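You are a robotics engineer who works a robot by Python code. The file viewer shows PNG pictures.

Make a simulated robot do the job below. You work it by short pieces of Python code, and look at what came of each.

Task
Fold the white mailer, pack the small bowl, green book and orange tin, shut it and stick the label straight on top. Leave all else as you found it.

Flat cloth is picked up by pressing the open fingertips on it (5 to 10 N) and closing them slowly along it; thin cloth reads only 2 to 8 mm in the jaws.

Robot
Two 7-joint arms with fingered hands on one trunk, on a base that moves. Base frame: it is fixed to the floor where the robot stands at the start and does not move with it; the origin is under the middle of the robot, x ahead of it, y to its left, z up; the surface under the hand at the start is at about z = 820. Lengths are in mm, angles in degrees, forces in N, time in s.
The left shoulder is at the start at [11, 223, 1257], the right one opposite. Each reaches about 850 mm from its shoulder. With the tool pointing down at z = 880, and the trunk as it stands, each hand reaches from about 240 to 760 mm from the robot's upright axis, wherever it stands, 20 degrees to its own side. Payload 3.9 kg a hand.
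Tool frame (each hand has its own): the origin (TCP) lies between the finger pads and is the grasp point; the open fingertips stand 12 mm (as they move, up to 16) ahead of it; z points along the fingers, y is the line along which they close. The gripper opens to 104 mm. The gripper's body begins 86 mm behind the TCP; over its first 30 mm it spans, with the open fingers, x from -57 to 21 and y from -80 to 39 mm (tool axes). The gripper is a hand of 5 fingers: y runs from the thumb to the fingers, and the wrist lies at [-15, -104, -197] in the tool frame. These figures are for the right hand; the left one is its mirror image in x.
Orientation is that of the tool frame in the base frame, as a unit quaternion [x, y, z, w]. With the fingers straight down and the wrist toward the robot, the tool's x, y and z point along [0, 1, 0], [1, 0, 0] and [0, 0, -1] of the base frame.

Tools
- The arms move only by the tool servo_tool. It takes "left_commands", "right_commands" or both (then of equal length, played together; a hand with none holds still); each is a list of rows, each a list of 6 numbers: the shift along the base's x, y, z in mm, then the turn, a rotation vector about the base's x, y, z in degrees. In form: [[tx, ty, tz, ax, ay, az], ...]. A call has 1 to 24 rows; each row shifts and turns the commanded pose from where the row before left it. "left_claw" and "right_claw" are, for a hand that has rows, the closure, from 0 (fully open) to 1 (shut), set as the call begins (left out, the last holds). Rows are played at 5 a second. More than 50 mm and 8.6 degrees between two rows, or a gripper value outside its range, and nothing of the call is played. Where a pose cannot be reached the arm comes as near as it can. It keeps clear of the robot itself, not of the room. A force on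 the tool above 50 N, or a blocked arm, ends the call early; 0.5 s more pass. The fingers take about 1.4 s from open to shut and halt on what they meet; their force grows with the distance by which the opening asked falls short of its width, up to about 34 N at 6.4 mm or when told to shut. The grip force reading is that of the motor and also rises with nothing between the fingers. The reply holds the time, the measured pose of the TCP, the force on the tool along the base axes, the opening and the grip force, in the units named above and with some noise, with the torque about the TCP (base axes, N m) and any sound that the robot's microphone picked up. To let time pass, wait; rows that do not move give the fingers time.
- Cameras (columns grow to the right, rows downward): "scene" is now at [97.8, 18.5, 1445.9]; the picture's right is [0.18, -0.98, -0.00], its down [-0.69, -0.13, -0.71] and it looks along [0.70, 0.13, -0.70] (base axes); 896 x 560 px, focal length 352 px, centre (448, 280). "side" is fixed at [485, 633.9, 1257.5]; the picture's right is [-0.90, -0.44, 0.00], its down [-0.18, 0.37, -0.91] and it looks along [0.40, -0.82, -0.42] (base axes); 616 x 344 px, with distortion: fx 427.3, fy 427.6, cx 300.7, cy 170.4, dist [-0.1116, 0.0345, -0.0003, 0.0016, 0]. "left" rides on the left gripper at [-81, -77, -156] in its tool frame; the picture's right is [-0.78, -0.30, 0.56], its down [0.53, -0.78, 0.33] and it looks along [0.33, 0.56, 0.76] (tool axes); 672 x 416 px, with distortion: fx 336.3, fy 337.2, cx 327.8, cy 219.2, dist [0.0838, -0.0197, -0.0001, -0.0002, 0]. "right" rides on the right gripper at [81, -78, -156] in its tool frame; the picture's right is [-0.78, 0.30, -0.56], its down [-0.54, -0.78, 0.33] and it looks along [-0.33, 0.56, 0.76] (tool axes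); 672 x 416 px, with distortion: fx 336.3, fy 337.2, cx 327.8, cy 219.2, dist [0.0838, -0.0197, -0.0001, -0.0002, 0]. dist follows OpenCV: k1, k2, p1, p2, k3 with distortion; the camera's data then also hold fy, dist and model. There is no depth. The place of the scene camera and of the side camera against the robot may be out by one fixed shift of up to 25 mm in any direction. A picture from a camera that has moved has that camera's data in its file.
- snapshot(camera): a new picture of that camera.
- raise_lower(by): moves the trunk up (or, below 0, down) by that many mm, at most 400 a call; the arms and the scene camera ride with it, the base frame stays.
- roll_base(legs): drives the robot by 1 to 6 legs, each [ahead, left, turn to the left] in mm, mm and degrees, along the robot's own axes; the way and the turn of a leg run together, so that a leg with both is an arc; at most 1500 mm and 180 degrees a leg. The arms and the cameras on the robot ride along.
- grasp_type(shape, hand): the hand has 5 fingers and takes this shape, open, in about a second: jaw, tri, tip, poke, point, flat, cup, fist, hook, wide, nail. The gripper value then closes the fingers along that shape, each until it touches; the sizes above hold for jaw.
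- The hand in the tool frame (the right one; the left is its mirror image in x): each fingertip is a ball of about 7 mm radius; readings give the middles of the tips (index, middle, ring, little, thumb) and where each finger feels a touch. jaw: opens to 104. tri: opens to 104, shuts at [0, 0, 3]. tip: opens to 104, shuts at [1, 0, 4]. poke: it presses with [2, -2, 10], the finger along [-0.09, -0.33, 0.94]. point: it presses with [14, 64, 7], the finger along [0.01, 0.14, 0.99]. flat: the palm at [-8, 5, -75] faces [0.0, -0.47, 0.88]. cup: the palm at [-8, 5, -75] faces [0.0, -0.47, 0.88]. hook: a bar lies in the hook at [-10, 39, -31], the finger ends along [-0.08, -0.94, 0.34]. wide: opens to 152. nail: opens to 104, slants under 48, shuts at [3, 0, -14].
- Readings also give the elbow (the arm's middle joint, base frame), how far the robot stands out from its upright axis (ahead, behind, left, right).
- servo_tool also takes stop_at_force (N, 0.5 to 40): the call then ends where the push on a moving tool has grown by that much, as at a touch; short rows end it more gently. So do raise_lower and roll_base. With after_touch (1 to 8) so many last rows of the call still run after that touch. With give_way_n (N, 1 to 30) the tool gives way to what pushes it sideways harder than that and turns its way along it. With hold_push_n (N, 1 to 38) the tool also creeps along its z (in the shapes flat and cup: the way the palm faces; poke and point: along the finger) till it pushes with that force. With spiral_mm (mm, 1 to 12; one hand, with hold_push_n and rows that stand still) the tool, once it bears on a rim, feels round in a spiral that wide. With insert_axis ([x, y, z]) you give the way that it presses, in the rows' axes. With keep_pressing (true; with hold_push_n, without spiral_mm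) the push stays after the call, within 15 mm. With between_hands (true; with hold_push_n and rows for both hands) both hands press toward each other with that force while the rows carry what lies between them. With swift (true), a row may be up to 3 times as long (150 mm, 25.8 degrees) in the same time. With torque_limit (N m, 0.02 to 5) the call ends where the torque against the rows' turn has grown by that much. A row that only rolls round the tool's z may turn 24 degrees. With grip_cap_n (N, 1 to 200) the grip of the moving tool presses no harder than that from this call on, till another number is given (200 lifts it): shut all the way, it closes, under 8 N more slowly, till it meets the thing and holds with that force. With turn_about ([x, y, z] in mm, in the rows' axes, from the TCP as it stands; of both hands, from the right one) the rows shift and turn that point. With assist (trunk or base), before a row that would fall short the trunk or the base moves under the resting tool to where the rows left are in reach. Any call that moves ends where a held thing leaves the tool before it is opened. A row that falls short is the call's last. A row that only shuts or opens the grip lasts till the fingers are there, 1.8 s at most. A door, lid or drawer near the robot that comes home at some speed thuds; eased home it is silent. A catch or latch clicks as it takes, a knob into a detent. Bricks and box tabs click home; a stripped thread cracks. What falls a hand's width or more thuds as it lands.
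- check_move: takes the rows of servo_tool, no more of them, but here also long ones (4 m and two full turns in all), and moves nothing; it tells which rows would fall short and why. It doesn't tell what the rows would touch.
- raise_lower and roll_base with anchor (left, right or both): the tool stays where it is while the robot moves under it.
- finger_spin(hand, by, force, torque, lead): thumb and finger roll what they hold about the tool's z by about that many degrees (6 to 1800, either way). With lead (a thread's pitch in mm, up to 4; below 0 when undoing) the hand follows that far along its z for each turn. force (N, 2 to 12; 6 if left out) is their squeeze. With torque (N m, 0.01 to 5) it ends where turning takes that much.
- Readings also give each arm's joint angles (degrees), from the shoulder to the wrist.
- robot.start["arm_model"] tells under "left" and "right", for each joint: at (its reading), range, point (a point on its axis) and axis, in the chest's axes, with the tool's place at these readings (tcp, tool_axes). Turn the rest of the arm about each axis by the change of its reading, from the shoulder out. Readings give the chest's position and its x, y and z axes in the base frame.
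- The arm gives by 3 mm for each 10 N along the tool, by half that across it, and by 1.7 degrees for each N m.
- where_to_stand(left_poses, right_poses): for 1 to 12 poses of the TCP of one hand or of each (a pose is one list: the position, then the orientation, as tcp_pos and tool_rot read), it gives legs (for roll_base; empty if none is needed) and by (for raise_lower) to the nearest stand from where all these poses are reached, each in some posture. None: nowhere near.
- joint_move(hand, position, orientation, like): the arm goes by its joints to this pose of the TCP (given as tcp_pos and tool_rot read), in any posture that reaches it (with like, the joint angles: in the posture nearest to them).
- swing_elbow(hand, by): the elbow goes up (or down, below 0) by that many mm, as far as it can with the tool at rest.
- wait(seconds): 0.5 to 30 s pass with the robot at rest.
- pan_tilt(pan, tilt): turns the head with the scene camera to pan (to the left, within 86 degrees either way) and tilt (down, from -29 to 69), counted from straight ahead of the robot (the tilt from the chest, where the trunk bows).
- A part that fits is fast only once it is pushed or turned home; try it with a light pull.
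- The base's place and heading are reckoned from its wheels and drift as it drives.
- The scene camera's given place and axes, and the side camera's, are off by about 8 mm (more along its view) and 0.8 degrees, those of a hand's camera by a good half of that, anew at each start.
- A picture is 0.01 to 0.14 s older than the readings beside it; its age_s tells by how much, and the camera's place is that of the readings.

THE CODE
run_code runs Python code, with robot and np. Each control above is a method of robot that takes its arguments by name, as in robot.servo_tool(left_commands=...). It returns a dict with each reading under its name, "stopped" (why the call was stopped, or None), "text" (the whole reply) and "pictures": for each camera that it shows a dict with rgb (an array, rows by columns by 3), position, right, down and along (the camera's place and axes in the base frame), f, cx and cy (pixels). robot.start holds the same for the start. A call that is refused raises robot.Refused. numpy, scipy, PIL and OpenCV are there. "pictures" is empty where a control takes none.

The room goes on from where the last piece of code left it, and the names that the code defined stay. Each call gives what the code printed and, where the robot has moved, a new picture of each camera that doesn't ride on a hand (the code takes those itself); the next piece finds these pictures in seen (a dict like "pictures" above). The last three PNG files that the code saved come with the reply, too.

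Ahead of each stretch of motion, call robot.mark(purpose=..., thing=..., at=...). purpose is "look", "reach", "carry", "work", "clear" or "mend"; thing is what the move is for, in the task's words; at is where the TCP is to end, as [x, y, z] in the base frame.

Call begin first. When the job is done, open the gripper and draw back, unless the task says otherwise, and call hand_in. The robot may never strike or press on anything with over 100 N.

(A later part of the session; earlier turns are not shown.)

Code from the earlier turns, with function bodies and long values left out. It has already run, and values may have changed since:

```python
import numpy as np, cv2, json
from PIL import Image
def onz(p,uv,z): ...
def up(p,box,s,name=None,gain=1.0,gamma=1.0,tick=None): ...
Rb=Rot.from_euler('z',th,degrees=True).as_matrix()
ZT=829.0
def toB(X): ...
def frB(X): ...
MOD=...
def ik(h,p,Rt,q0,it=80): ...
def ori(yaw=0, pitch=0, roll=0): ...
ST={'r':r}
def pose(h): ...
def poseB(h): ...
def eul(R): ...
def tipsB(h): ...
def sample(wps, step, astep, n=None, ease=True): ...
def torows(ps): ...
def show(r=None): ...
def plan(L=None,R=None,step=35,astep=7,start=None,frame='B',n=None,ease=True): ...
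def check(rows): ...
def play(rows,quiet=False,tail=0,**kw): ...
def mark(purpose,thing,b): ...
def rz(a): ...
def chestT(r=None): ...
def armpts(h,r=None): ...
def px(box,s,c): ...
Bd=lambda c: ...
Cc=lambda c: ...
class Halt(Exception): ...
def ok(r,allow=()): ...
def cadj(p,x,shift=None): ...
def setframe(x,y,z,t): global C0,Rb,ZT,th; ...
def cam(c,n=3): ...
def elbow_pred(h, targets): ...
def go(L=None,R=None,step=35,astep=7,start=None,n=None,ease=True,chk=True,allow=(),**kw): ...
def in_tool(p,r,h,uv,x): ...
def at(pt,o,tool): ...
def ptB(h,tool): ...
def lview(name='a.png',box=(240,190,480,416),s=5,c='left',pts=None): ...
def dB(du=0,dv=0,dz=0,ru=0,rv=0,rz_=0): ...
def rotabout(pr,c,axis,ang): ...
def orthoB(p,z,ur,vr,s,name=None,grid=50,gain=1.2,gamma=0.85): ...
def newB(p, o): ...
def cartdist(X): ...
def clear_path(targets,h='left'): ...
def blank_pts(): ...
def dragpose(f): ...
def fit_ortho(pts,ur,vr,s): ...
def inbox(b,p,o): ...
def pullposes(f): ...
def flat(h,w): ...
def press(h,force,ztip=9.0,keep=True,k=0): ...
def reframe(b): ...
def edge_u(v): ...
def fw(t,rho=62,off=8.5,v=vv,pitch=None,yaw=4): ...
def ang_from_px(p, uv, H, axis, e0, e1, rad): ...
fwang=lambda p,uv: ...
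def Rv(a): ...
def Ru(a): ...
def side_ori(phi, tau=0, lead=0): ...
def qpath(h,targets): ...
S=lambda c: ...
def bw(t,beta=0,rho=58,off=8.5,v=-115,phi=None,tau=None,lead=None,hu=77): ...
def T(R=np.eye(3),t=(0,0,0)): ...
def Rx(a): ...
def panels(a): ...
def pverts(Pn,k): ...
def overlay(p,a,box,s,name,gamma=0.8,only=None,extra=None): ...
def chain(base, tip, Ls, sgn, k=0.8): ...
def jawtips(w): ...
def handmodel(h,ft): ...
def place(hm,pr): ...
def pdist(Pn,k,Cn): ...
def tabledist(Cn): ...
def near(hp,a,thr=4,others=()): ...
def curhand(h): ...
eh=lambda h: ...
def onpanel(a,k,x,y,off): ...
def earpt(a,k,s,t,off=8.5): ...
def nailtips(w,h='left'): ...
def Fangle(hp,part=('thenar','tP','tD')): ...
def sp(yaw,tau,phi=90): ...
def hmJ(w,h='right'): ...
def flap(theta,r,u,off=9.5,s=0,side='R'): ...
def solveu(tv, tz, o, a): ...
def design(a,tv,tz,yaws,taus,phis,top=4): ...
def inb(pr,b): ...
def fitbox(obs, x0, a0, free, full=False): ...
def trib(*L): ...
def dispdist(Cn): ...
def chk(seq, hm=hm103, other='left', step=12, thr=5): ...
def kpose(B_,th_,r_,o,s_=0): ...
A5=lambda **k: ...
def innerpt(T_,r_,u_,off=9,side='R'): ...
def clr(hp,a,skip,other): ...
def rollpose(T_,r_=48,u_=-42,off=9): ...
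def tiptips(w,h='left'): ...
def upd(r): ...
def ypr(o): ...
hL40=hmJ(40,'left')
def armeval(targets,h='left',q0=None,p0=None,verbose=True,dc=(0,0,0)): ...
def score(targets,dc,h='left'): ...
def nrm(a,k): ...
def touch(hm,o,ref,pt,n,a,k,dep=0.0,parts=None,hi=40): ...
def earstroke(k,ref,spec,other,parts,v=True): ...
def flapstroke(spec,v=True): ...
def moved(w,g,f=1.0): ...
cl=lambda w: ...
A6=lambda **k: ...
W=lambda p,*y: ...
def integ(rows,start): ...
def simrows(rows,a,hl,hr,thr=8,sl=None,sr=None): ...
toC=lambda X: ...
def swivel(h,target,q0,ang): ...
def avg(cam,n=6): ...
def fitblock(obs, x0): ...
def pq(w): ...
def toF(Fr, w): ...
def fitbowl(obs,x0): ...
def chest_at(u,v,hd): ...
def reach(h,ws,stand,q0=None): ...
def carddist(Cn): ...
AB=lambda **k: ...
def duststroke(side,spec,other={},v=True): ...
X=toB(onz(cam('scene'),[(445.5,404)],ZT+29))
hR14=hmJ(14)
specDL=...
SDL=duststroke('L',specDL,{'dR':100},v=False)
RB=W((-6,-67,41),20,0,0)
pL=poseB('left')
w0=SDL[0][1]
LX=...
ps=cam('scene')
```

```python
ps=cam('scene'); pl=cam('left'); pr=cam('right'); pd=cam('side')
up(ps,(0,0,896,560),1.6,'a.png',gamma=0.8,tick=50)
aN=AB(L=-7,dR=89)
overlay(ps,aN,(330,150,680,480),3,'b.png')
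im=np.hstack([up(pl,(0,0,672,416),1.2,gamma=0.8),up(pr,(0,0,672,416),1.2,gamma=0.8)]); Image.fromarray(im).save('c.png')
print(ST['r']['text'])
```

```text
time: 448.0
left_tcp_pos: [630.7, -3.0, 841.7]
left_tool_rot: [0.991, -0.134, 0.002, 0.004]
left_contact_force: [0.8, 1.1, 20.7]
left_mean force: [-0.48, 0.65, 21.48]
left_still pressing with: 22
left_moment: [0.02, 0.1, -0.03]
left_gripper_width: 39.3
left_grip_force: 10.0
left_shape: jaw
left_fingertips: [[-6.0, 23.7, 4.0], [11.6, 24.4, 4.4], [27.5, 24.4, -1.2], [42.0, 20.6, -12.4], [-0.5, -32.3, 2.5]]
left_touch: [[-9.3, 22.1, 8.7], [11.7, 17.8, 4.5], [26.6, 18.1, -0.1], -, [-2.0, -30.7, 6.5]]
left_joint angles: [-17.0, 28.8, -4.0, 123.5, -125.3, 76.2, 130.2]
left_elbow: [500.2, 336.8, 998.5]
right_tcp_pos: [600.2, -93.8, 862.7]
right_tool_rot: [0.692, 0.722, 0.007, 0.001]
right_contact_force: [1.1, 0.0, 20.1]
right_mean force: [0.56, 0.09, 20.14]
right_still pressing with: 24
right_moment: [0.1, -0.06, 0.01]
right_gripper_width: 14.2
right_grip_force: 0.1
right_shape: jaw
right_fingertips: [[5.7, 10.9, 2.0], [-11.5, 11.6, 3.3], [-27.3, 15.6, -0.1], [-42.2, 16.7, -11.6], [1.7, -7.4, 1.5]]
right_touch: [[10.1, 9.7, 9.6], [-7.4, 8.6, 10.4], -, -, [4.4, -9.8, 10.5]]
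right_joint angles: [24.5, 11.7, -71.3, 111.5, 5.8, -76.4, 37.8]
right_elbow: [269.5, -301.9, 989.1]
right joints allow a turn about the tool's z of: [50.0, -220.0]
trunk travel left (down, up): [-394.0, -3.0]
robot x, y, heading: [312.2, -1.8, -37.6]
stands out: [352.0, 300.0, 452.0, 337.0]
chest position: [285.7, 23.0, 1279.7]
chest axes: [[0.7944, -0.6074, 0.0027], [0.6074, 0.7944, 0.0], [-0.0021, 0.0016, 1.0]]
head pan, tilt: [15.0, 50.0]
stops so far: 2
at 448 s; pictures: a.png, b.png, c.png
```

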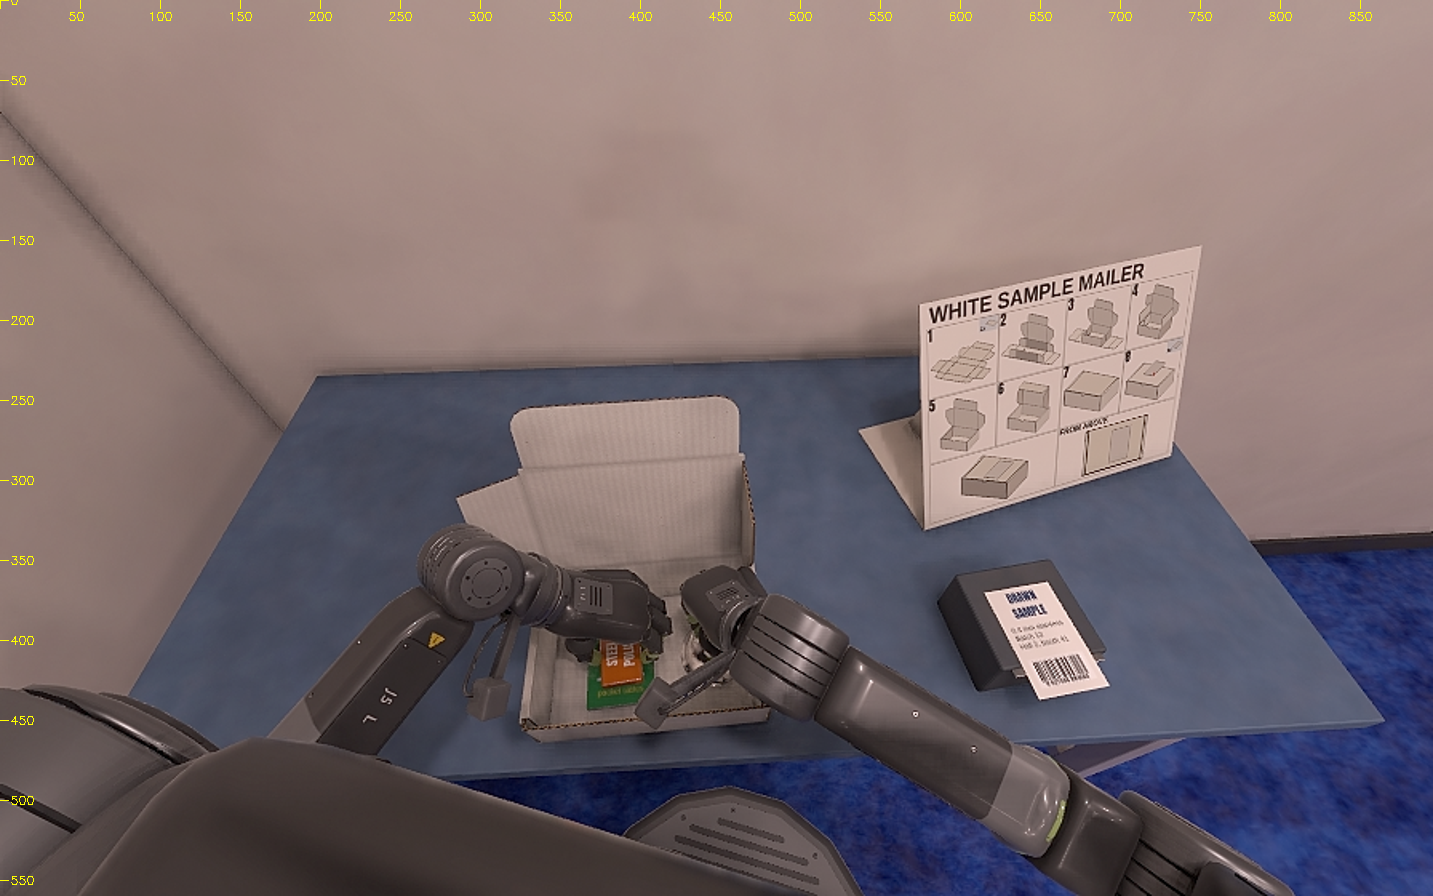

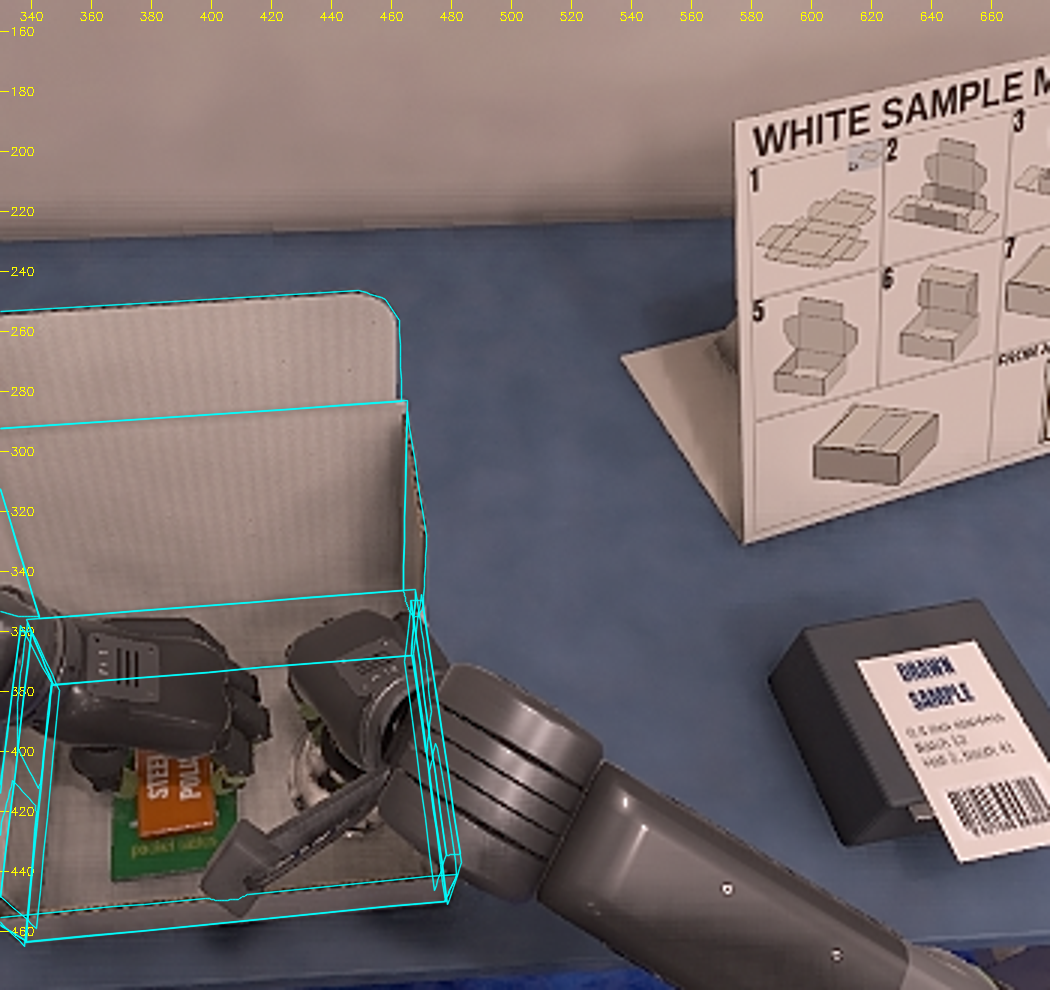

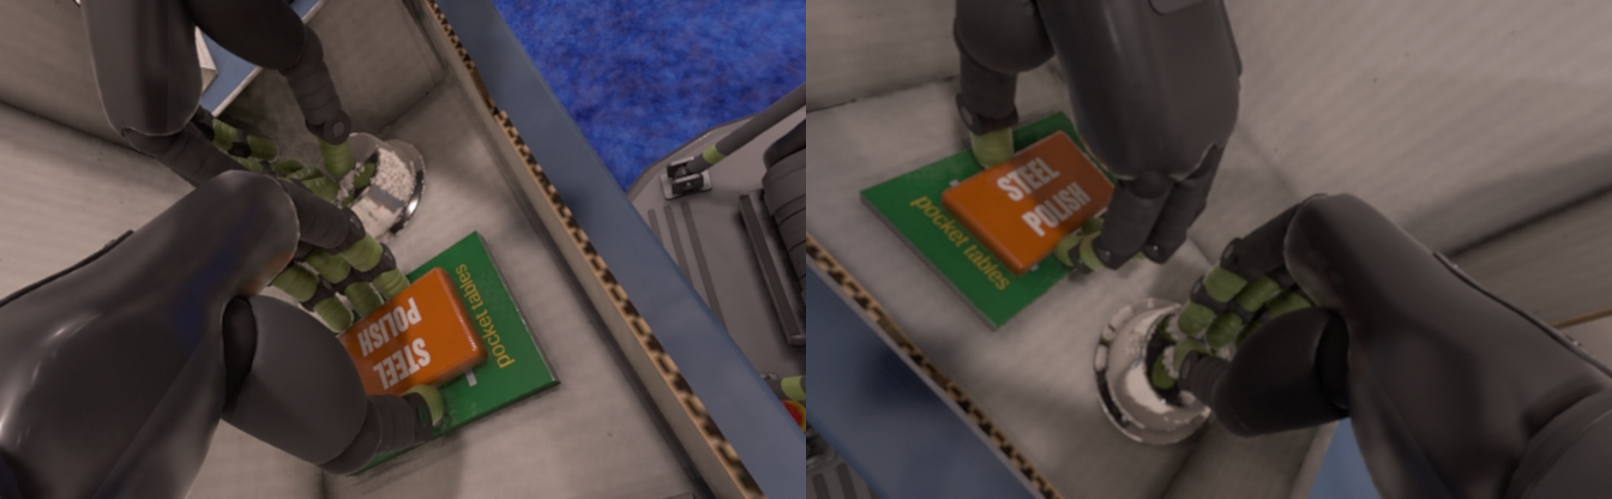

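```python
specDL2=[(0,-7,46,46,(-15,8,-30)),(25,1,46,46,(-15,8,-28)),(50,2,46,46,(-15,8,-24)),(75,0,46,47,(-18,8,-20)),(100,-4,47,49,(-22,8,-16)),(125,-7,48,52,(-20,10,-12)),(150,-10,49,55,(-12,16,-12)),(170,-13,49,56,(-5,22,-12)),(178,-18,49,56,(-3,24,-12))]
SDL2=duststroke('L',specDL2,other=dict(dR=89))
print([ (w[0].round(),ypr(w[1])) for w in LX])
w0=SDL2[0][1]
LX2=[LX[0],LX[1],LX[2],(w0[0]+np.array([2,40,2]),w0[1]),(w0[0]+np.array([18,30,0]),w0[1]),(w0[0]+np.array([16,0,0]),w0[1])]
q=armeval(LX2+[w for a,w in SDL2])
```

```text
0 [ 78. 170. 118.] (-15, 8, -30) iP 2.5 | dL:{iP: 0, iM: 6, iD: 2}
25 [ 49. 169. 122.] (-15, 8, -28) iD 0.0 | dL:{iD: 0}
50 [ 30. 159. 123.] (-15, 8, -24) iD 0.0 | dL:{iM: 7, iD: 0}
75 [ 20. 144. 126.] (-18, 8, -20) iD 0.0 | dL:{iM: 4, iD: 0}
100 [ 20. 125. 132.] (-22, 8, -16) iD -0.5 | dL:{iP: 5, iM: 0, iD: 0}
125 [ 26. 105. 136.] (-20, 10, -12) iM 1.0 | dL:{iP: 5, iM: 0, iD: 0, mM: 6, mD: 6}
150 [ 41.  83. 134.] (-12, 16, -12) iD -0.5 | dL:{iM: 0, iD: 0, mM: 1, mD: 1, rM: 5, rD: 5}
170 [ 57.  72. 130.] (-5, 22, -12) mD 1.0 | lid:{mM: 5, mD: 5, rM: 3, rD: 3} dL:{iM: 4, iD: 1, mM: 0, mD: 0, rM: 1, rD: 1}
178 [ 66.  69. 127.] (-3, 24, -12) rD 3.5 | lid:{iD: 5, mM: 4, mD: 1, rM: 2, rD: 0, lM: 8, lD: 7} dL:{iM: 8, iD: 4, mM: 3, mD: 0, rM: 2, rD: 0, lM: 8, lD: 7} hand:cam-cam 18
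[(array([ -3.,  34., 106.]), array([-88.,   0.,   0.])), (array([ -5., 130., 130.]), array([-65.,   3., -10.])), (array([ 15., 215., 128.]), array([-30.,   6., -25.])), (array([ 64., 210., 122.]), array([-15.,   8., -30.])), (array([ 80., 200., 120.]), array([-15.,   8., -30.])), (array([ 78., 170., 120.]), array([-15.,   8., -30.]))]
[ -3.  34. 106.] [-88.   0.   0.] q [ -12.   35.   -1.  134. -119.   84.  143.] err 0.0 cart 73 elbow [ 541.  348. 1014.] J6 [ 673.   98. 1123.]
[ -5. 130. 130.] [-65.   3. -10.] q [ -31.   36.   28.  134. -103.   81.  149.] err 0.0 cart 73 elbow [ 480.  408. 1049.] J6 [ 693.  211. 1136.]
[ 15. 215. 128.] [-30.   6. -25.] q [-36.  22.  49. 125. -97.  81. 158.] err 0.0 cart 31 elbow [ 408.  385. 1030.] J6 [ 693.  322. 1109.]
[ 80. 210. 120.] [-15.   8. -30.] q [ -24.   17.   47.  120. -107.   78.  167.] err 0.0 cart 19 elbow [432. 334. 993.] J6 [ 718.  304. 1088.]
[ 96. 200. 118.] [-15.   8. -30.] q [ -20.   17.   45.  119. -110.   79.  168.] err 0.0 cart 31 elbow [446. 319. 984.] J6 [ 730.  289. 1086.]
[ 94. 170. 118.] [-15.   8. -30.] q [ -16.   11.   43.  122. -116.   82.  169.] err 0.0 cart 35 elbow [440. 284. 970.] J6 [ 719.  261. 1086.]
[ 78. 170. 118.] [-15.   8. -30.] q [ -17.    8.   46.  124. -116.   84.  167.] err 0.0 cart 43 elbow [425. 276. 968.] J6 [ 704.  266. 1086.]
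[ 49. 169. 122.] [-15.   8. -28.] q [ -21.    4.   48.  130. -117.   86.  166.] err 0.0 cart 40 elbow [395. 271. 971.] J6 [ 672.  270. 1093.]
[ 30. 159. 123.] [-15.   8. -24.] q [ -23.   -0.   47.  136. -121.   86.  165.] err 0.0 cart 47 elbow [370. 258. 973.] J6 [ 644.  257. 1101.]
[ 20. 144. 126.] [-18.   8. -20.] q [ -23.   -2.   45.  140. -126.   87.  163.] err 0.0 cart 48 elbow [360. 248. 973.] J6 [ 630.  239. 1110.]
[ 20. 125. 132.] [-22.   8. -16.] q [ -22.   -3.   40.  143. -131.   89.  161.] err 1.7 cart 56 elbow [364. 239. 970.] J6 [ 626.  216. 1121.]
[ 26. 105. 136.] [-20.  10. -12.] q [ -22.   -9.   35.  143. -142.   86.  160.] err 35.5 cart 71 elbow [346. 209. 971.] J6 [ 616.  187. 1107.]
[ 41.  83. 134.] [-12.  16. -12.] q [ -24.  -20.   29.  143. -151.   74.  157.] err 44.1 cart 88 elbow [305. 164. 987.] J6 [ 591.  155. 1087.]
[ 57.  72. 130.] [ -5.  22. -12.] q [ -29.  -22.   21.  143. -159.   57.  161.] err 35.7 cart 109 elbow [ 277.  165. 1003.] J6 [ 569.  132. 1077.]
[ 66.  69. 127.] [ -3.  24. -12.] q [ -30.  -22.   19.  143. -161.   52.  162.] err 2.9 cart 109 elbow [ 275.  166. 1004.] J6 [ 567.  125. 1077.]
at 448 s; pictures: none, as the robot has not moved
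```

```python
def rowsof(wps,h):
    s0=pose(h); P=[s0]+[(frB(p),Rb@o) for p,o in wps]
    return {h+'_commands':torows(P)}
for nm,spec in [('a',[(0,-7,46,46,(-20,5,-30)),(25,1,46,46,(-20,4,-28)),(50,2,46,46,(-22,2,-24)),(75,0,46,47,(-26,0,-20)),(100,-4,47,49,(-30,-2,-16)),(125,-7,48,52,(-30,0,-12)),(150,-10,50,52,(-20,4,-12)),(170,-14,51,50,(-10,10,-12)),(178,-19,51,50,(-6,14,-12))]),
                ('b',[(0,-7,46,46,(-20,5,-30)),(25,1,46,46,(-20,4,-28)),(50,2,46,46,(-22,2,-24)),(75,0,46,47,(-26,2,-20)),(100,-4,47,49,(-30,4,-16)),(125,-7,48,52,(-30,6,-14)),(150,-10,50,52,(-20,10,-14)),(170,-14,51,52,(-10,16,-14)),(178,-19,51,52,(-6,20,-14))])]:
    print(nm); S=duststroke('L',spec,other=dict(dR=89)); w0=S[0][1]
    LX2=[LX[0],LX[1],LX[2],(w0[0]+np.array([2,40,2]),w0[1]),(w0[0]+np.array([18,30,0]),w0[1]),(w0[0]+np.array([16,0,0]),w0[1])]
    q=armeval(LX2+[w for a,w in S])
    c=check(rowsof(LX2+[w for a,w in S],'left'))
print(MOD['left']['rng'])
```

```text
a
0 [ 76. 172. 120.] (-20, 5, -30) iD 0.0 | dL:{iP: 1, iM: 6, iD: 0}
25 [ 50. 171. 124.] (-20, 4, -28) iD 0.0 | dL:{iD: 0}
50 [ 32. 162. 126.] (-22, 2, -24) iD 0.0 | dL:{iM: 7, iD: 0}
75 [ 22. 147. 130.] (-26, 0, -20) iD -0.5 | dL:{iM: 2, iD: 0}
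100 [ 22. 131. 137.] (-30, -2, -16) iM 2.5 | dL:{iP: 2, iM: 0, iD: 0}
125 [ 27. 112. 141.] (-30, 0, -12) iM 4.5 | dL:{iP: 0, iM: 0, iD: 0, mP: 3, mM: 3, mD: 4}
150 [ 38.  88. 138.] (-20, 4, -12) mM 4.0 | lid:{rM: 7, rD: 7, lM: 8, lD: 8} dL:{iP: 3, iM: 0, iD: 0, mP: 2, mM: 0, mD: 0, rP: 4, rM: 2, rD: 2, lM: 8, lD: 8}
170 [ 51.  73. 131.] (-10, 10, -12) rM 5.5 | lid:{mM: 6, mD: 6, rM: 2, rD: 2, lM: 4, lD: 4} dL:{iM: 5, iD: 5, mP: 7, mM: 0, mD: 0, rP: 6, rM: 0, rD: 0, lM: 4, lD: 4}
178 [ 62.  69. 127.] (-6, 14, -12) rM 6.0 | lid:{iD: 8, mM: 3, mD: 3, rM: 1, rD: 1, lM: 4, lD: 4} dL:{iM: 8, iD: 6, mM: 2, mD: 2, rM: 0, rD: 0, lM: 4, lD: 4}
[ -3.  34. 106.] [-88.   0.   0.] q [ -12.   35.   -1.  134. -119.   84.  143.] err 0.0 cart 73 elbow [ 541.  348. 1014.] J6 [ 673.   98. 1123.]
[ -5. 130. 130.] [-65.   3. -10.] q [ -31.   36.   28.  134. -103.   81.  149.] err 0.0 cart 73 elbow [ 480.  408. 1049.] J6 [ 693.  211. 1136.]
[ 15. 215. 128.] [-30.   6. -25.] q [-36.  22.  49. 125. -97.  81. 158.] err 0.0 cart 31 elbow [ 408.  385. 1030.] J6 [ 693.  322. 1109.]
[ 78. 212. 122.] [-20.   5. -30.] q [ -24.   23.   45.  117. -104.   80.  168.] err 0.0 cart 29 elbow [ 453.  356. 1005.] J6 [ 738.  305. 1096.]
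[ 94. 202. 120.] [-20.   5. -30.] q [ -21.   23.   42.  116. -106.   80.  169.] err 0.0 cart 43 elbow [468. 345. 999.] J6 [ 750.  290. 1094.]
[ 92. 172. 120.] [-20.   5. -30.] q [ -18.   19.   40.  120. -112.   83.  171.] err 0.1 cart 41 elbow [462. 318. 984.] J6 [ 739.  262. 1094.]
[ 76. 172. 120.] [-20.   5. -30.] q [ -19.   16.   42.  122. -112.   85.  170.] err 0.0 cart 34 elbow [446. 311. 980.] J6 [ 724.  267. 1094.]
[ 50. 171. 124.] [-20.   4. -28.] q [ -22.   13.   45.  128. -114.   87.  170.] err 0.0 cart 23 elbow [423. 308. 981.] J6 [ 697.  268. 1104.]
[ 32. 162. 126.] [-22.   2. -24.] q [ -23.   11.   43.  133. -118.   90.  170.] err 0.0 cart 22 elbow [413. 303. 980.] J6 [ 679.  254. 1116.]
[ 22. 147. 130.] [-26.  -0. -20.] q [ -21.   11.   40.  137. -123.   94.  171.] err 0.0 cart 27 elbow [418. 297. 977.] J6 [ 671.  231. 1130.]
[ 22. 131. 137.] [-30.  -2. -16.] q [ -17.   12.   35.  139. -128.  100.  171.] err 0.1 cart 41 elbow [437. 286. 971.] J6 [ 670.  204. 1146.]
[ 27. 112. 141.] [-30.   0. -12.] q [ -16.    8.   31.  143. -136.   99.  170.] err 0.0 cart 53 elbow [431. 265. 965.] J6 [ 654.  179. 1151.]
[ 38.  88. 138.] [-20.   4. -12.] q [ -15.   -5.   28.  143. -151.   95.  168.] err 23.6 cart 73 elbow [389. 200. 959.] J6 [ 636.  154. 1129.]
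[ 51.  73. 131.] [-10.  10. -12.] q [ -18.  -18.   25.  143. -162.   82.  164.] err 30.9 cart 107 elbow [335. 149. 975.] J6 [ 608.  130. 1105.]
[ 62.  69. 127.] [ -6.  14. -12.] q [ -20.  -22.   23.  143. -163.   72.  163.] err 21.8 cart 131 elbow [314. 138. 985.] J6 [ 595.  121. 1097.]
CHECK: left hand would fall short: row 13, 14, 15 (row 13: joint 4, 7 at its end (1 is at the shoulder); short by 13.0 mm and 5.0 degrees; no clear posture reaches the last pose from here; it does with the base 0.0 mm ahead and 100.0 to the left; it does with the tool turned by [7.0, 13.0, -3.0] degrees about the base axes; with assist the robot looks for a place from which the rows are in reach)
left fingertips at the last pose, as now bent (base frame): [[721.0, 0.0, 942.0], [729.0, 14.0, 938.0], [736.0, 30.0, 940.0], [738.0, 47.0, 946.0], [675.0, 27.0, 929.0]]
b
0 [ 76. 172. 120.] (-20, 5, -30) iD 0.0 | dL:{iP: 1, iM: 6, iD: 0}
25 [ 50. 171. 124.] (-20, 4, -28) iD 0.0 | dL:{iD: 0}
50 [ 32. 162. 126.] (-22, 2, -24) iD 0.0 | dL:{iM: 7, iD: 0}
75 [ 22. 148. 129.] (-26, 2, -20) iD 0.0 | dL:{iM: 3, iD: 0}
100 [ 22. 130. 134.] (-30, 4, -16) iM 1.5 | dL:{iP: 3, iM: 0, iD: 0}
125 [ 28. 111. 138.] (-30, 6, -14) iM 3.0 | dL:{iP: 3, iM: 0, iD: 0, mP: 6, mM: 3, mD: 3}
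150 [ 39.  88. 135.] (-20, 10, -14) mM 3.0 | lid:{rM: 7, rD: 7} dL:{iP: 7, iM: 1, iD: 1, mP: 5, mM: 0, mD: 0, rP: 7, rM: 2, rD: 2}
170 [ 53.  73. 130.] (-10, 16, -14) rM 5.0 | lid:{mM: 6, mD: 6, rM: 2, rD: 2, lM: 5, lD: 5} dL:{iM: 6, iD: 5, mM: 1, mD: 1, rM: 0, rD: 0, lM: 5, lD: 5}
178 [ 64.  69. 125.] (-6, 20, -14) rD 5.5 | lid:{iD: 7, mM: 4, mD: 2, rM: 1, rD: 0, lM: 4, lD: 4} dL:{iD: 6, mM: 3, mD: 1, rM: 0, rD: 0, lM: 4, lD: 4}
[ -3.  34. 106.] [-88.   0.   0.] q [ -12.   35.   -1.  134. -119.   84.  143.] err 0.0 cart 73 elbow [ 541.  348. 1014.] J6 [ 673.   98. 1123.]
[ -5. 130. 130.] [-65.   3. -10.] q [ -31.   36.   28.  134. -103.   81.  149.] err 0.0 cart 73 elbow [ 480.  408. 1049.] J6 [ 693.  211. 1136.]
[ 15. 215. 128.] [-30.   6. -25.] q [-36.  22.  49. 125. -97.  81. 158.] err 0.0 cart 31 elbow [ 408.  385. 1030.] J6 [ 693.  322. 1109.]
[ 78. 212. 122.] [-20.   5. -30.] q [ -24.   23.   45.  117. -104.   80.  168.] err 0.0 cart 29 elbow [ 453.  356. 1005.] J6 [ 738.  305. 1096.]
[ 94. 202. 120.] [-20.   5. -30.] q [ -21.   23.   42.  116. -106.   80.  169.] err 0.0 cart 43 elbow [468. 345. 999.] J6 [ 750.  290. 1094.]
[ 92. 172. 120.] [-20.   5. -30.] q [ -18.   19.   40.  120. -112.   83.  171.] err 0.1 cart 41 elbow [462. 318. 984.] J6 [ 739.  262. 1094.]
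[ 76. 172. 120.] [-20.   5. -30.] q [ -19.   16.   42.  122. -112.   85.  170.] err 0.0 cart 34 elbow [446. 311. 980.] J6 [ 724.  267. 1094.]
[ 50. 171. 124.] [-20.   4. -28.] q [ -22.   13.   45.  128. -114.   87.  170.] err 0.0 cart 23 elbow [423. 308. 981.] J6 [ 697.  268. 1104.]
[ 32. 162. 126.] [-22.   2. -24.] q [ -23.   11.   43.  133. -118.   90.  170.] err 0.0 cart 22 elbow [413. 303. 980.] J6 [ 679.  254. 1116.]
[ 22. 148. 129.] [-26.   2. -20.] q [ -22.   10.   41.  137. -122.   93.  168.] err 0.0 cart 26 elbow [409. 295. 977.] J6 [ 666.  235. 1126.]
[ 22. 130. 134.] [-30.   4. -16.] q [ -21.    8.   38.  140. -125.   93.  165.] err 0.0 cart 32 elbow [407. 284. 973.] J6 [ 657.  217. 1132.]
[ 28. 111. 138.] [-30.   6. -14.] q [ -19.    5.   35.  142. -131.   92.  164.] err 0.0 cart 47 elbow [403. 263. 967.] J6 [ 647.  197. 1134.]
[ 39.  88. 135.] [-20.  10. -14.] q [ -19.   -8.   31.  143. -144.   87.  162.] err 17.3 cart 70 elbow [360. 200. 966.] J6 [ 623.  170. 1113.]
[ 53.  73. 130.] [-10.  16. -14.] q [ -22.  -20.   28.  143. -154.   73.  159.] err 22.1 cart 99 elbow [311. 153. 985.] J6 [ 595.  144. 1091.]
[ 64.  69. 125.] [ -6.  20. -14.] q [ -25.  -22.   24.  143. -156.   62.  160.] err 4.4 cart 117 elbow [294. 153. 994.] J6 [ 583.  135. 1084.]
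CHECK: left hand would fall short: row 14 (row 14: joint 4, 7 at its end (1 is at the shoulder); short by 20.0 mm and 12.0 degrees; another posture of the arm reaches the last pose; with assist the robot looks for a place from which the rows are in reach)
left fingertips at the last pose, as now bent (base frame): [[722.0, -1.0, 943.0], [731.0, 13.0, 939.0], [738.0, 29.0, 940.0], [739.0, 47.0, 946.0], [678.0, 26.0, 924.0]]
[[ -66.  170.]
 [ -23.  147.]
 [-147.  147.]
 [   2.  144.]
 [-164.  164.]
 [-115.  115.]
 [-172.  172.]]
at 448 s; pictures: scene, side
```

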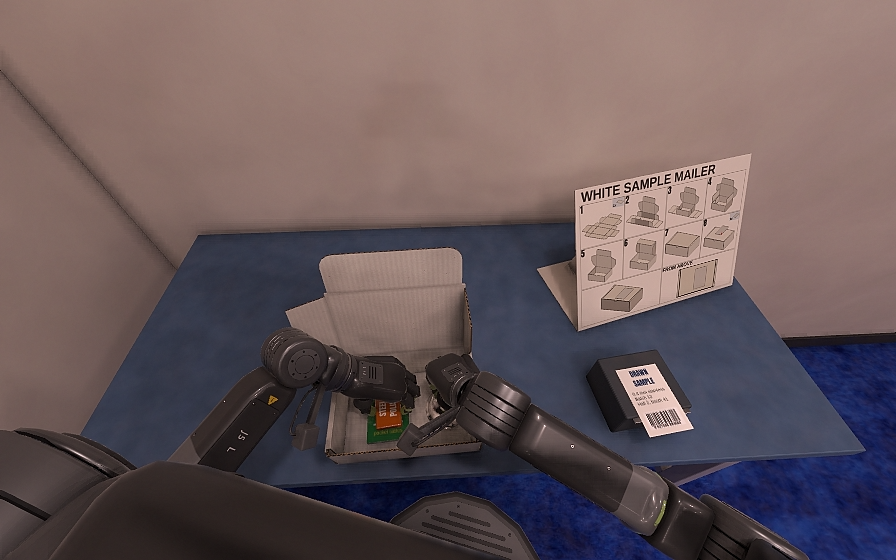

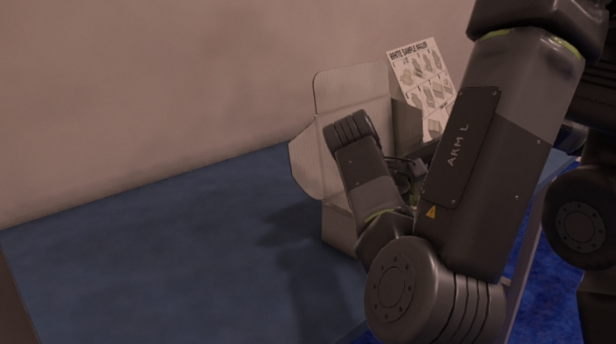

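```python
def tryspec(spec,v=True):
    S=duststroke('L',spec,other=dict(dR=89),v=v); w0=S[0][1]
    LX2=[LX[0],LX[1],LX[2],(w0[0]+np.array([2,40,2]),w0[1]),(w0[0]+np.array([18,30,0]),w0[1]),(w0[0]+np.array([16,0,0]),w0[1])]
    q=armeval(LX2+[w for a,w in S])
    c=robot.check_move(**rowsof(LX2+[w for a,w in S],'left')); print(c['text'][:330])
    return LX2,S
r1=tryspec([(0,-7,46,46,(-15,8,-30)),(25,1,46,46,(-15,8,-30)),(50,2,46,46,(-15,8,-30)),(75,0,46,46,(-15,8,-30)),(100,-4,47,47,(-15,8,-30)),(125,-7,48,48,(-12,10,-30)),(150,-10,50,50,(-6,14,-30)),(170,-14,52,52,(2,18,-30)),(178,-19,52,52,(5,22,-30))])
r2=tryspec([(0,-7,46,46,(-10,8,-30)),(25,1,46,46,(-10,8,-30)),(50,2,46,46,(-10,10,-30)),(75,0,46,46,(-10,12,-30)),(100,-4,47,47,(-10,14,-30)),(125,-7,48,48,(-8,16,-30)),(150,-10,50,50,(-3,20,-30)),(170,-14,52,52,(5,24,-30)),(178,-19,52,52,(8,26,-30))])
```

```text
0 [ 78. 170. 118.] (-15, 8, -30) iP 2.5 | dL:{iP: 0, iM: 6, iD: 2}
25 [ 49. 169. 122.] (-15, 8, -30) iD 0.0 | dL:{iD: 0}
50 [ 30. 159. 122.] (-15, 8, -30) iD 0.0 | dL:{iD: 0}
75 [ 19. 143. 124.] (-15, 8, -30) iD 0.0 | dL:{iM: 7, iD: 0}
100 [ 18. 123. 128.] (-15, 8, -30) iD -0.5 | dL:{iM: 3, iD: 0}
125 [ 24. 101. 130.] (-12, 10, -30) iD -0.5 | dL:{iM: 1, iD: 0, mM: 7, mD: 7}
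150 [ 39.  80. 129.] (-6, 14, -30) iD -0.5 | dL:{iM: 1, iD: 0, mM: 1, mD: 1, rM: 4, rD: 4}
170 [ 54.  67. 126.] (2, 18, -30) rM 2.5 | lid:{mM: 5, mD: 5, rM: 2, rD: 2, lM: 6, lD: 6} dL:{iM: 4, iD: 3, mM: 0, mD: 0, rM: 0, rD: 0, lM: 6, lD: 6}
178 [ 62.  63. 123.] (5, 22, -30) rD 6.5 | lid:{mM: 5, mD: 3, rM: 2, rD: 1, lM: 6, lD: 5} dL:{iD: 6, mM: 4, mD: 2, rM: 1, rD: 0, lM: 6, lD: 5}
[ -3.  34. 106.] [-88.   0.   0.] q [ -12.   35.   -1.  134. -119.   84.  143.] err 0.0 cart 73 elbow [ 541.  348. 1014.] J6 [ 673.   98. 1123.]
[ -5. 130. 130.] [-65.   3. -10.] q [ -31.   36.   28.  134. -103.   81.  149.] err 0.0 cart 73 elbow [ 480.  408. 1049.] J6 [ 693.  211. 1136.]
[ 15. 215. 128.] [-30.   6. -25.] q [-36.  22.  49. 125. -97.  81. 158.] err 0.0 cart 31 elbow [ 408.  385. 1030.] J6 [ 693.  322. 1109.]
[ 80. 210. 120.] [-15.   8. -30.] q [ -24.   17.   47.  120. -107.   78.  167.] err 0.0 cart 19 elbow [432. 334. 993.] J6 [ 718.  304. 1088.]
[ 96. 200. 118.] [-15.   8. -30.] q [ -20.   17.   45.  119. -110.   79.  168.] err 0.0 cart 31 elbow [446. 319. 984.] J6 [ 730.  289. 1086.]
[ 94. 170. 118.] [-15.   8. -30.] q [ -16.   11.   43.  122. -116.   82.  169.] err 0.0 cart 35 elbow [440. 284. 970.] J6 [ 719.  261. 1086.]
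[ 78. 170. 118.] [-15.   8. -30.] q [ -17.    8.   46.  124. -116.   84.  167.] err 0.0 cart 43 elbow [425. 276. 968.] J6 [ 704.  266. 1086.]
[ 49. 169. 122.] [-15.   8. -30.] q [ -21.    5.   48.  129. -115.   86.  166.] err 0.0 cart 39 elbow [397. 272. 971.] J6 [ 676.  274. 1089.]
[ 30. 159. 122.] [-15.   8. -30.] q [ -23.    1.   49.  132. -115.   86.  165.] err 0.0 cart 45 elbow [376. 264. 973.] J6 [ 655.  271. 1090.]
[ 19. 143. 124.] [-15.   8. -30.] q [ -24.   -2.   48.  135. -117.   86.  165.] err 0.0 cart 45 elbow [361. 253. 974.] J6 [ 640.  259. 1092.]
[ 18. 123. 128.] [-15.   8. -30.] q [ -23.   -4.   45.  138. -120.   87.  167.] err 0.0 cart 52 elbow [356. 239. 973.] J6 [ 633.  240. 1096.]
[ 24. 101. 130.] [-12.  10. -30.] q [ -22.  -10.   42.  140. -126.   84.  166.] err 0.0 cart 69 elbow [341. 210. 973.] J6 [ 619.  217. 1093.]
[ 39.  80. 129.] [ -6.  14. -30.] q [ -22.  -18.   38.  141. -133.   76.  164.] err 0.0 cart 84 elbow [316. 172. 982.] J6 [ 601.  190. 1082.]
[ 54.  67. 126.] [  2.  18. -30.] q [ -26.  -22.   30.  141. -141.   62.  165.] err 0.4 cart 111 elbow [288. 160. 997.] J6 [ 582.  162. 1070.]
[ 62.  63. 123.] [  5.  22. -30.] q [ -30.  -22.   26.  140. -142.   52.  164.] err 0.5 cart 107 elbow [ 275.  169. 1004.] J6 [ 573.  152. 1056.]
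every row is in reach
left fingertips at the last pose, as now bent (base frame): [[721.0, -2.0, 943.0], [728.0, 11.0, 936.0], [733.0, 27.0, 932.0], [733.0, 46.0, 933.0], [673.0, 15.0, 921.0]]
0 [ 78. 167. 118.] (-10, 8, -30) iP 4.5 | dL:{iP: 0, iM: 6, iD: 4}
25 [ 48. 167. 122.] (-10, 8, -30) iD 0.0 | dL:{iD: 0}
50 [ 29. 157. 121.] (-10, 10, -30) iD 0.0 | dL:{iD: 0}
75 [ 19. 141. 122.] (-10, 12, -30) iD 0.0 | dL:{iM: 7, iD: 0}
100 [ 17. 121. 126.] (-10, 14, -30) iD -0.5 | dL:{iM: 5, iD: 0}
125 [ 24.  99. 127.] (-8, 16, -30) iD -0.5 | dL:{iM: 3, iD: 0, mD: 7}
150 [ 39.  79. 126.] (-3, 20, -30) iD -0.5 | dL:{iM: 3, iD: 0, mM: 3, mD: 1, rM: 7, rD: 6}
170 [ 55.  65. 123.] (5, 24, -30) mD 2.0 | lid:{mM: 7, mD: 6, rM: 4, rD: 4, lD: 8} dL:{iM: 6, iD: 2, mM: 2, mD: 0, rM: 2, rD: 0, lD: 8}
178 [ 64.  62. 121.] (8, 26, -30) rD 5.5 | lid:{iD: 7, mM: 6, mD: 2, rM: 3, rD: 0, lM: 8, lD: 6} dL:{iD: 6, mM: 5, mD: 1, rM: 2, rD: 0, lM: 8, lD: 6}
[ -3.  34. 106.] [-88.   0.   0.] q [ -12.   35.   -1.  134. -119.   84.  143.] err 0.0 cart 73 elbow [ 541.  348. 1014.] J6 [ 673.   98. 1123.]
[ -5. 130. 130.] [-65.   3. -10.] q [ -31.   36.   28.  134. -103.   81.  149.] err 0.0 cart 73 elbow [ 480.  408. 1049.] J6 [ 693.  211. 1136.]
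[ 15. 215. 128.] [-30.   6. -25.] q [-36.  22.  49. 125. -97.  81. 158.] err 0.0 cart 31 elbow [ 408.  385. 1030.] J6 [ 693.  322. 1109.]
[ 80. 207. 120.] [-10.   8. -30.] q [ -23.   13.   48.  123. -112.   78.  170.] err 0.0 cart 15 elbow [420. 313. 983.] J6 [ 704.  297. 1088.]
[ 96. 197. 118.] [-10.   8. -30.] q [ -18.   12.   47.  121. -116.   81.  170.] err 0.0 cart 37 elbow [435. 291. 973.] J6 [ 716.  283. 1086.]
[ 94. 167. 118.] [-10.   8. -30.] q [ -13.    5.   46.  125. -123.   85.  169.] err 0.0 cart 50 elbow [429. 247. 960.] J6 [ 705.  255. 1086.]
[ 78. 167. 118.] [-10.   8. -30.] q [ -14.    2.   48.  127. -122.   87.  168.] err 0.0 cart 70 elbow [415. 238. 960.] J6 [ 690.  259. 1086.]
[ 48. 167. 122.] [-10.   8. -30.] q [ -17.   -2.   52.  131. -120.   89.  166.] err 0.0 cart 72 elbow [387. 232. 963.] J6 [ 660.  268. 1089.]
[ 29. 157. 121.] [-10.  10. -30.] q [ -21.   -6.   52.  134. -118.   87.  162.] err 0.0 cart 64 elbow [358. 224. 969.] J6 [ 635.  267. 1084.]
[ 19. 141. 122.] [-10.  12. -30.] q [ -23.  -10.   51.  137. -118.   84.  160.] err 0.0 cart 64 elbow [335. 215. 976.] J6 [ 616.  257. 1081.]
[ 17. 121. 126.] [-10.  14. -30.] q [ -25.  -13.   47.  139. -120.   80.  159.] err 0.0 cart 69 elbow [320. 205. 981.] J6 [ 604.  240. 1079.]
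[ 24.  99. 127.] [ -8.  16. -30.] q [ -26.  -16.   43.  140. -124.   76.  159.] err 0.0 cart 83 elbow [306. 189. 987.] J6 [ 595.  217. 1076.]
[ 39.  79. 126.] [ -3.  20. -30.] q [ -27.  -22.   37.  141. -129.   66.  156.] err 0.0 cart 106 elbow [286. 166. 998.] J6 [ 581.  188. 1064.]
[ 55.  65. 123.] [  5.  24. -30.] q [ -33.  -22.   26.  140. -138.   48.  161.] err 0.6 cart 103 elbow [ 264.  177. 1012.] J6 [ 564.  156. 1051.]
[ 64.  62. 121.] [  8.  26. -30.] q [ -34.  -22.   22.  138. -142.   41.  162.] err 1.0 cart 103 elbow [ 260.  179. 1014.] J6 [ 560.  144. 1043.]
every row is in reach
left fingertips at the last pose, as now bent (base frame): [[722.0, -3.0, 943.0], [729.0, 11.0, 935.0], [734.0, 27.0, 932.0], [732.0, 46.0, 932.0], [675.0, 11.0, 917.0]]
at 448 s; pictures: scene, side
```

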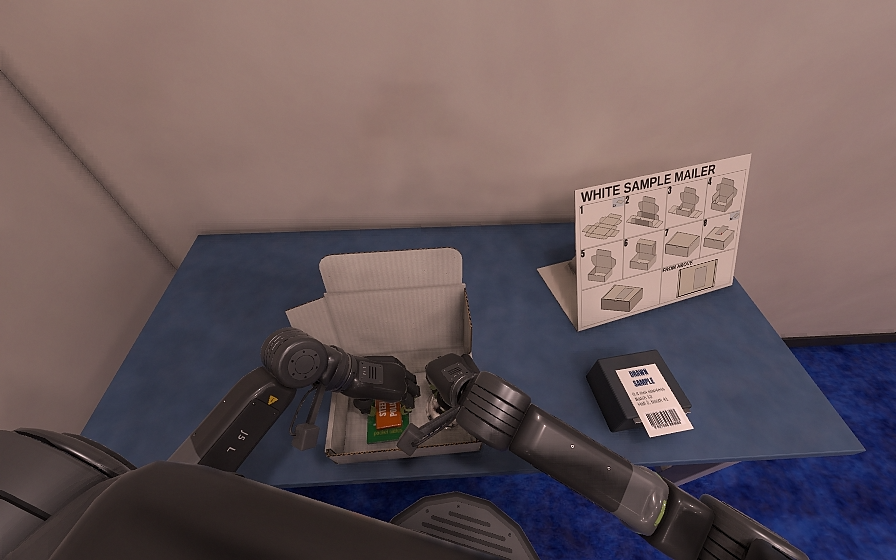

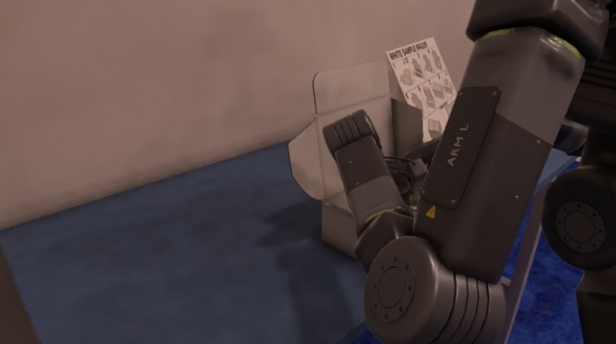

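```python
def tryspec2(spec,via,v=True):
    S=duststroke('L',spec,other=dict(dR=89),v=v); w0=S[0][1]
    A=via+[(w0[0]+np.array([-30,40,4]),w0[1]),(w0[0]+np.array([2,34,2]),w0[1]),(w0[0]+np.array([18,24,0]),w0[1]),(w0[0]+np.array([14,0,0]),w0[1])]
    a0=AB(L=-7,dR=89); chk([(a0,poseB('left'))]+[(a0,w) for w in A],hm=hL40,other='right',thr=9)
    q=armeval(A+[w for a,w in S])
    c=robot.check_move(**rowsof(A+[w for a,w in S],'left')); print(c['text'][:200])
    return A,S
r3=tryspec2([(0,-7,46,46,(-40,8,-30)),(25,1,46,46,(-36,8,-30)),(50,2,46,46,(-30,8,-30)),(75,0,46,46,(-22,8,-30)),(100,-4,47,47,(-16,8,-30)),(125,-7,48,48,(-12,10,-30)),(150,-10,50,50,(-6,14,-30)),(170,-14,52,52,(2,18,-30)),(178,-19,52,52,(5,22,-30))],[LX[0],W((5,130,132),-70,3,-12)])
```

```text
0 [ 83. 178. 119.] (-40, 8, -30) iD 0.0 | dL:{iP: 6, iM: 6, iD: 0}
25 [ 55. 176. 122.] (-36, 8, -30) iD 0.0 | dL:{iD: 0}
50 [ 34. 165. 122.] (-30, 8, -30) iD 0.0 | dL:{iM: 8, iD: 0}
75 [ 21. 146. 124.] (-22, 8, -30) iD 0.0 | dL:{iM: 6, iD: 0}
100 [ 18. 123. 128.] (-16, 8, -30) iD -0.5 | dL:{iM: 3, iD: 0}
125 [ 24. 101. 130.] (-12, 10, -30) iD -0.5 | dL:{iM: 1, iD: 0, mM: 7, mD: 7}
150 [ 39.  80. 129.] (-6, 14, -30) iD -0.5 | dL:{iM: 1, iD: 0, mM: 1, mD: 1, rM: 4, rD: 4}
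170 [ 54.  67. 126.] (2, 18, -30) rM 2.5 | lid:{mM: 5, mD: 5, rM: 2, rD: 2, lM: 6, lD: 6} dL:{iM: 4, iD: 3, mM: 0, mD: 0, rM: 0, rD: 0, lM: 6, lD: 6}
178 [ 62.  63. 123.] (5, 22, -30) rD 6.5 | lid:{mM: 5, mD: 3, rM: 2, rD: 1, lM: 6, lD: 5} dL:{iD: 6, mM: 4, mD: 2, rM: 1, rD: 0, lM: 6, lD: 5}
[-3. 32. 32.] hand:rP-iP 22 
[-3. 32. 43.] hand:rP-iP 23 
[-3. 32. 53.] hand:rP-iP 23 
[-3. 33. 64.] hand:rP-iP 24 
[-3. 33. 75.] hand:mP-iP 25 
[-3. 33. 85.] hand:mP-palm 24 
[-3. 34. 96.] hand:mP-palm 24 
[ 16. 150. 130.] dL:{lP: 9, lM: 9} 
[ 21. 159. 129.] dL:{lP: 2, lM: 2, lD: 5, palm: 7} 
[ 26. 169. 128.] dL:{rP: 8, rM: 8, lP: -5, lM: -5, lD: -1} 
[ 32. 179. 127.] dL:{rP: 1, rM: 1, rD: 5, lP: -4, lM: -7, lD: -5} 
[ 37. 189. 126.] dL:{mP: 7, mM: 7, rP: -2, rM: -2, rD: 2, lM: 8, lD: 8} 
[ 42. 199. 125.] dL:{mP: 5, mM: 5, mD: 9, rM: 8} 
[ 74. 214. 122.] dL:{iM: 9, iD: 9} 
[ -3.  34. 106.] [-88.   0.   0.] q [ -12.   35.   -1.  134. -119.   84.  143.] err 0.0 cart 73 elbow [ 541.  348. 1014.] J6 [ 673.   98. 1123.]
[  5. 130. 132.] [-70.   3. -12.] q [-28.  42.  25. 130. -97.  81. 147.] err 0.0 cart 100 elbow [ 514.  415. 1062.] J6 [ 719.  205. 1136.]
[ 53. 218. 123.] [-40.   8. -30.] q [-34.  39.  40. 110. -82.  75. 149.] err 0.0 cart 86 elbow [ 483.  425. 1066.] J6 [ 768.  324. 1090.]
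[ 85. 212. 121.] [-40.   8. -30.] q [-30.  44.  34. 105. -81.  72. 150.] err 0.0 cart 97 elbow [ 516.  423. 1072.] J6 [ 797.  309. 1088.]
[101. 202. 119.] [-40.   8. -30.] q [-27.  46.  30. 103. -81.  70. 151.] err 0.0 cart 122 elbow [ 534.  420. 1075.] J6 [ 809.  295. 1086.]
[ 97. 178. 119.] [-40.   8. -30.] q [-27.  46.  27. 107. -82.  66. 154.] err 0.0 cart 123 elbow [ 534.  421. 1076.] J6 [ 798.  273. 1086.]
[ 83. 178. 119.] [-40.   8. -30.] q [-31.  46.  29. 109. -82.  65. 154.] err 0.0 cart 118 elbow [ 522.  428. 1080.] J6 [ 784.  277. 1086.]
[ 55. 176. 122.] [-36.   8. -30.] q [-38.  42.  34. 117. -85.  62. 158.] err 0.0 cart 99 elbow [ 484.  437. 1082.] J6 [ 746.  285. 1089.]
[ 34. 165. 122.] [-30.   8. -30.] q [-42.  35.  36. 124. -91.  59. 164.] err 0.0 cart 79 elbow [ 443.  434. 1076.] J6 [ 705.  281. 1090.]
[ 21. 146. 124.] [-22.   8. -30.] q [ -40.   22.   37.  131. -104.   64.  171.] err 1.2 cart 36 elbow [ 393.  391. 1039.] J6 [ 663.  265. 1092.]
[ 18. 123. 128.] [-16.   8. -30.] q [ -31.    5.   39.  137. -117.   76.  171.] err 4.9 cart 25 elbow [358. 302. 992.] J6 [ 636.  241. 1096.]
[ 24. 101. 130.] [-12.  10. -30.] q [ -27.   -4.   38.  140. -125.   78.  171.] err 0.0 cart 41 elbow [340. 247. 980.] J6 [ 619.  217. 1093.]
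[ 39.  80. 129.] [ -6.  14. -30.] q [ -24.  -16.   37.  141. -133.   75.  165.] err 0.0 cart 66 elbow [315. 182. 982.] J6 [ 601.  190. 1082.]
[ 54.  67. 126.] [  2.  18. -30.] q [ -26.  -22.   30.  141. -141.   62.  165.] err 0.4 cart 109 elbow [288. 160. 997.] J6 [ 582.  162. 1070.]
[ 62.  63. 123.] [  5.  22. -30.] q [ -30.  -22.   26.  140. -142.   52.  164.] err 0.5 cart 107 elbow [ 275.  169. 1004.] J6 [ 573.  152. 1056.]
every row is in reach
left fingertips at the last pose, as now bent (base frame): [[721.0, -2.0, 943.0], [728.0, 11.0, 936.0], [733.0, 27.0, 932.0], [733.0, 46.0, 933.0], [673.0, 15.0, 921.0]]
at 448 s; pictures: scene, side
```

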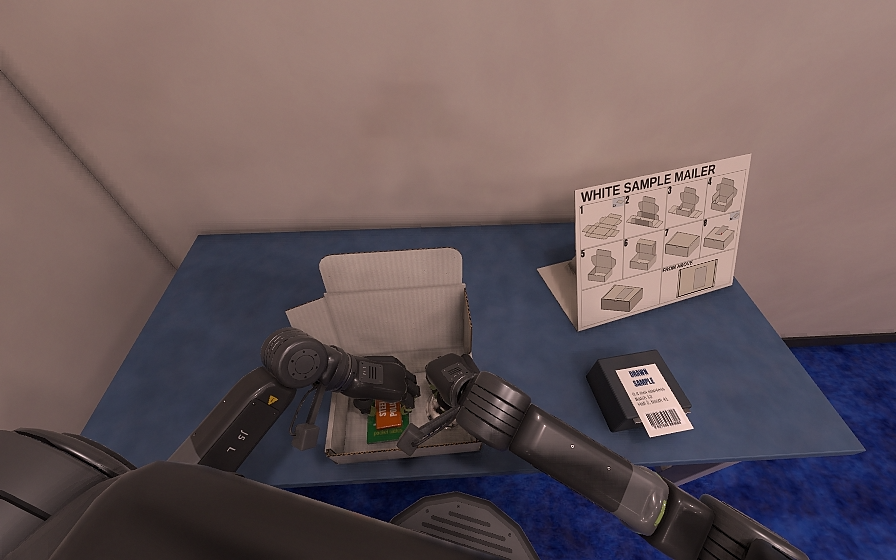

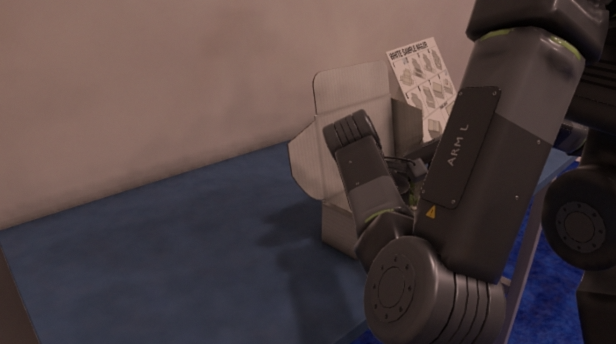

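```python
pd=cam('side',4)
overlay(pd,AB(L=-7,dR=89),(260,40,470,280),4.5,'a.png',gamma=0.7,only=['lid','tuck','dL','outL','dR'])
up(pd,(260,40,470,280),4.5,'b.png',gamma=0.7,tick=20);
```

```text
at 448 s; pictures: a.png, b.png
```

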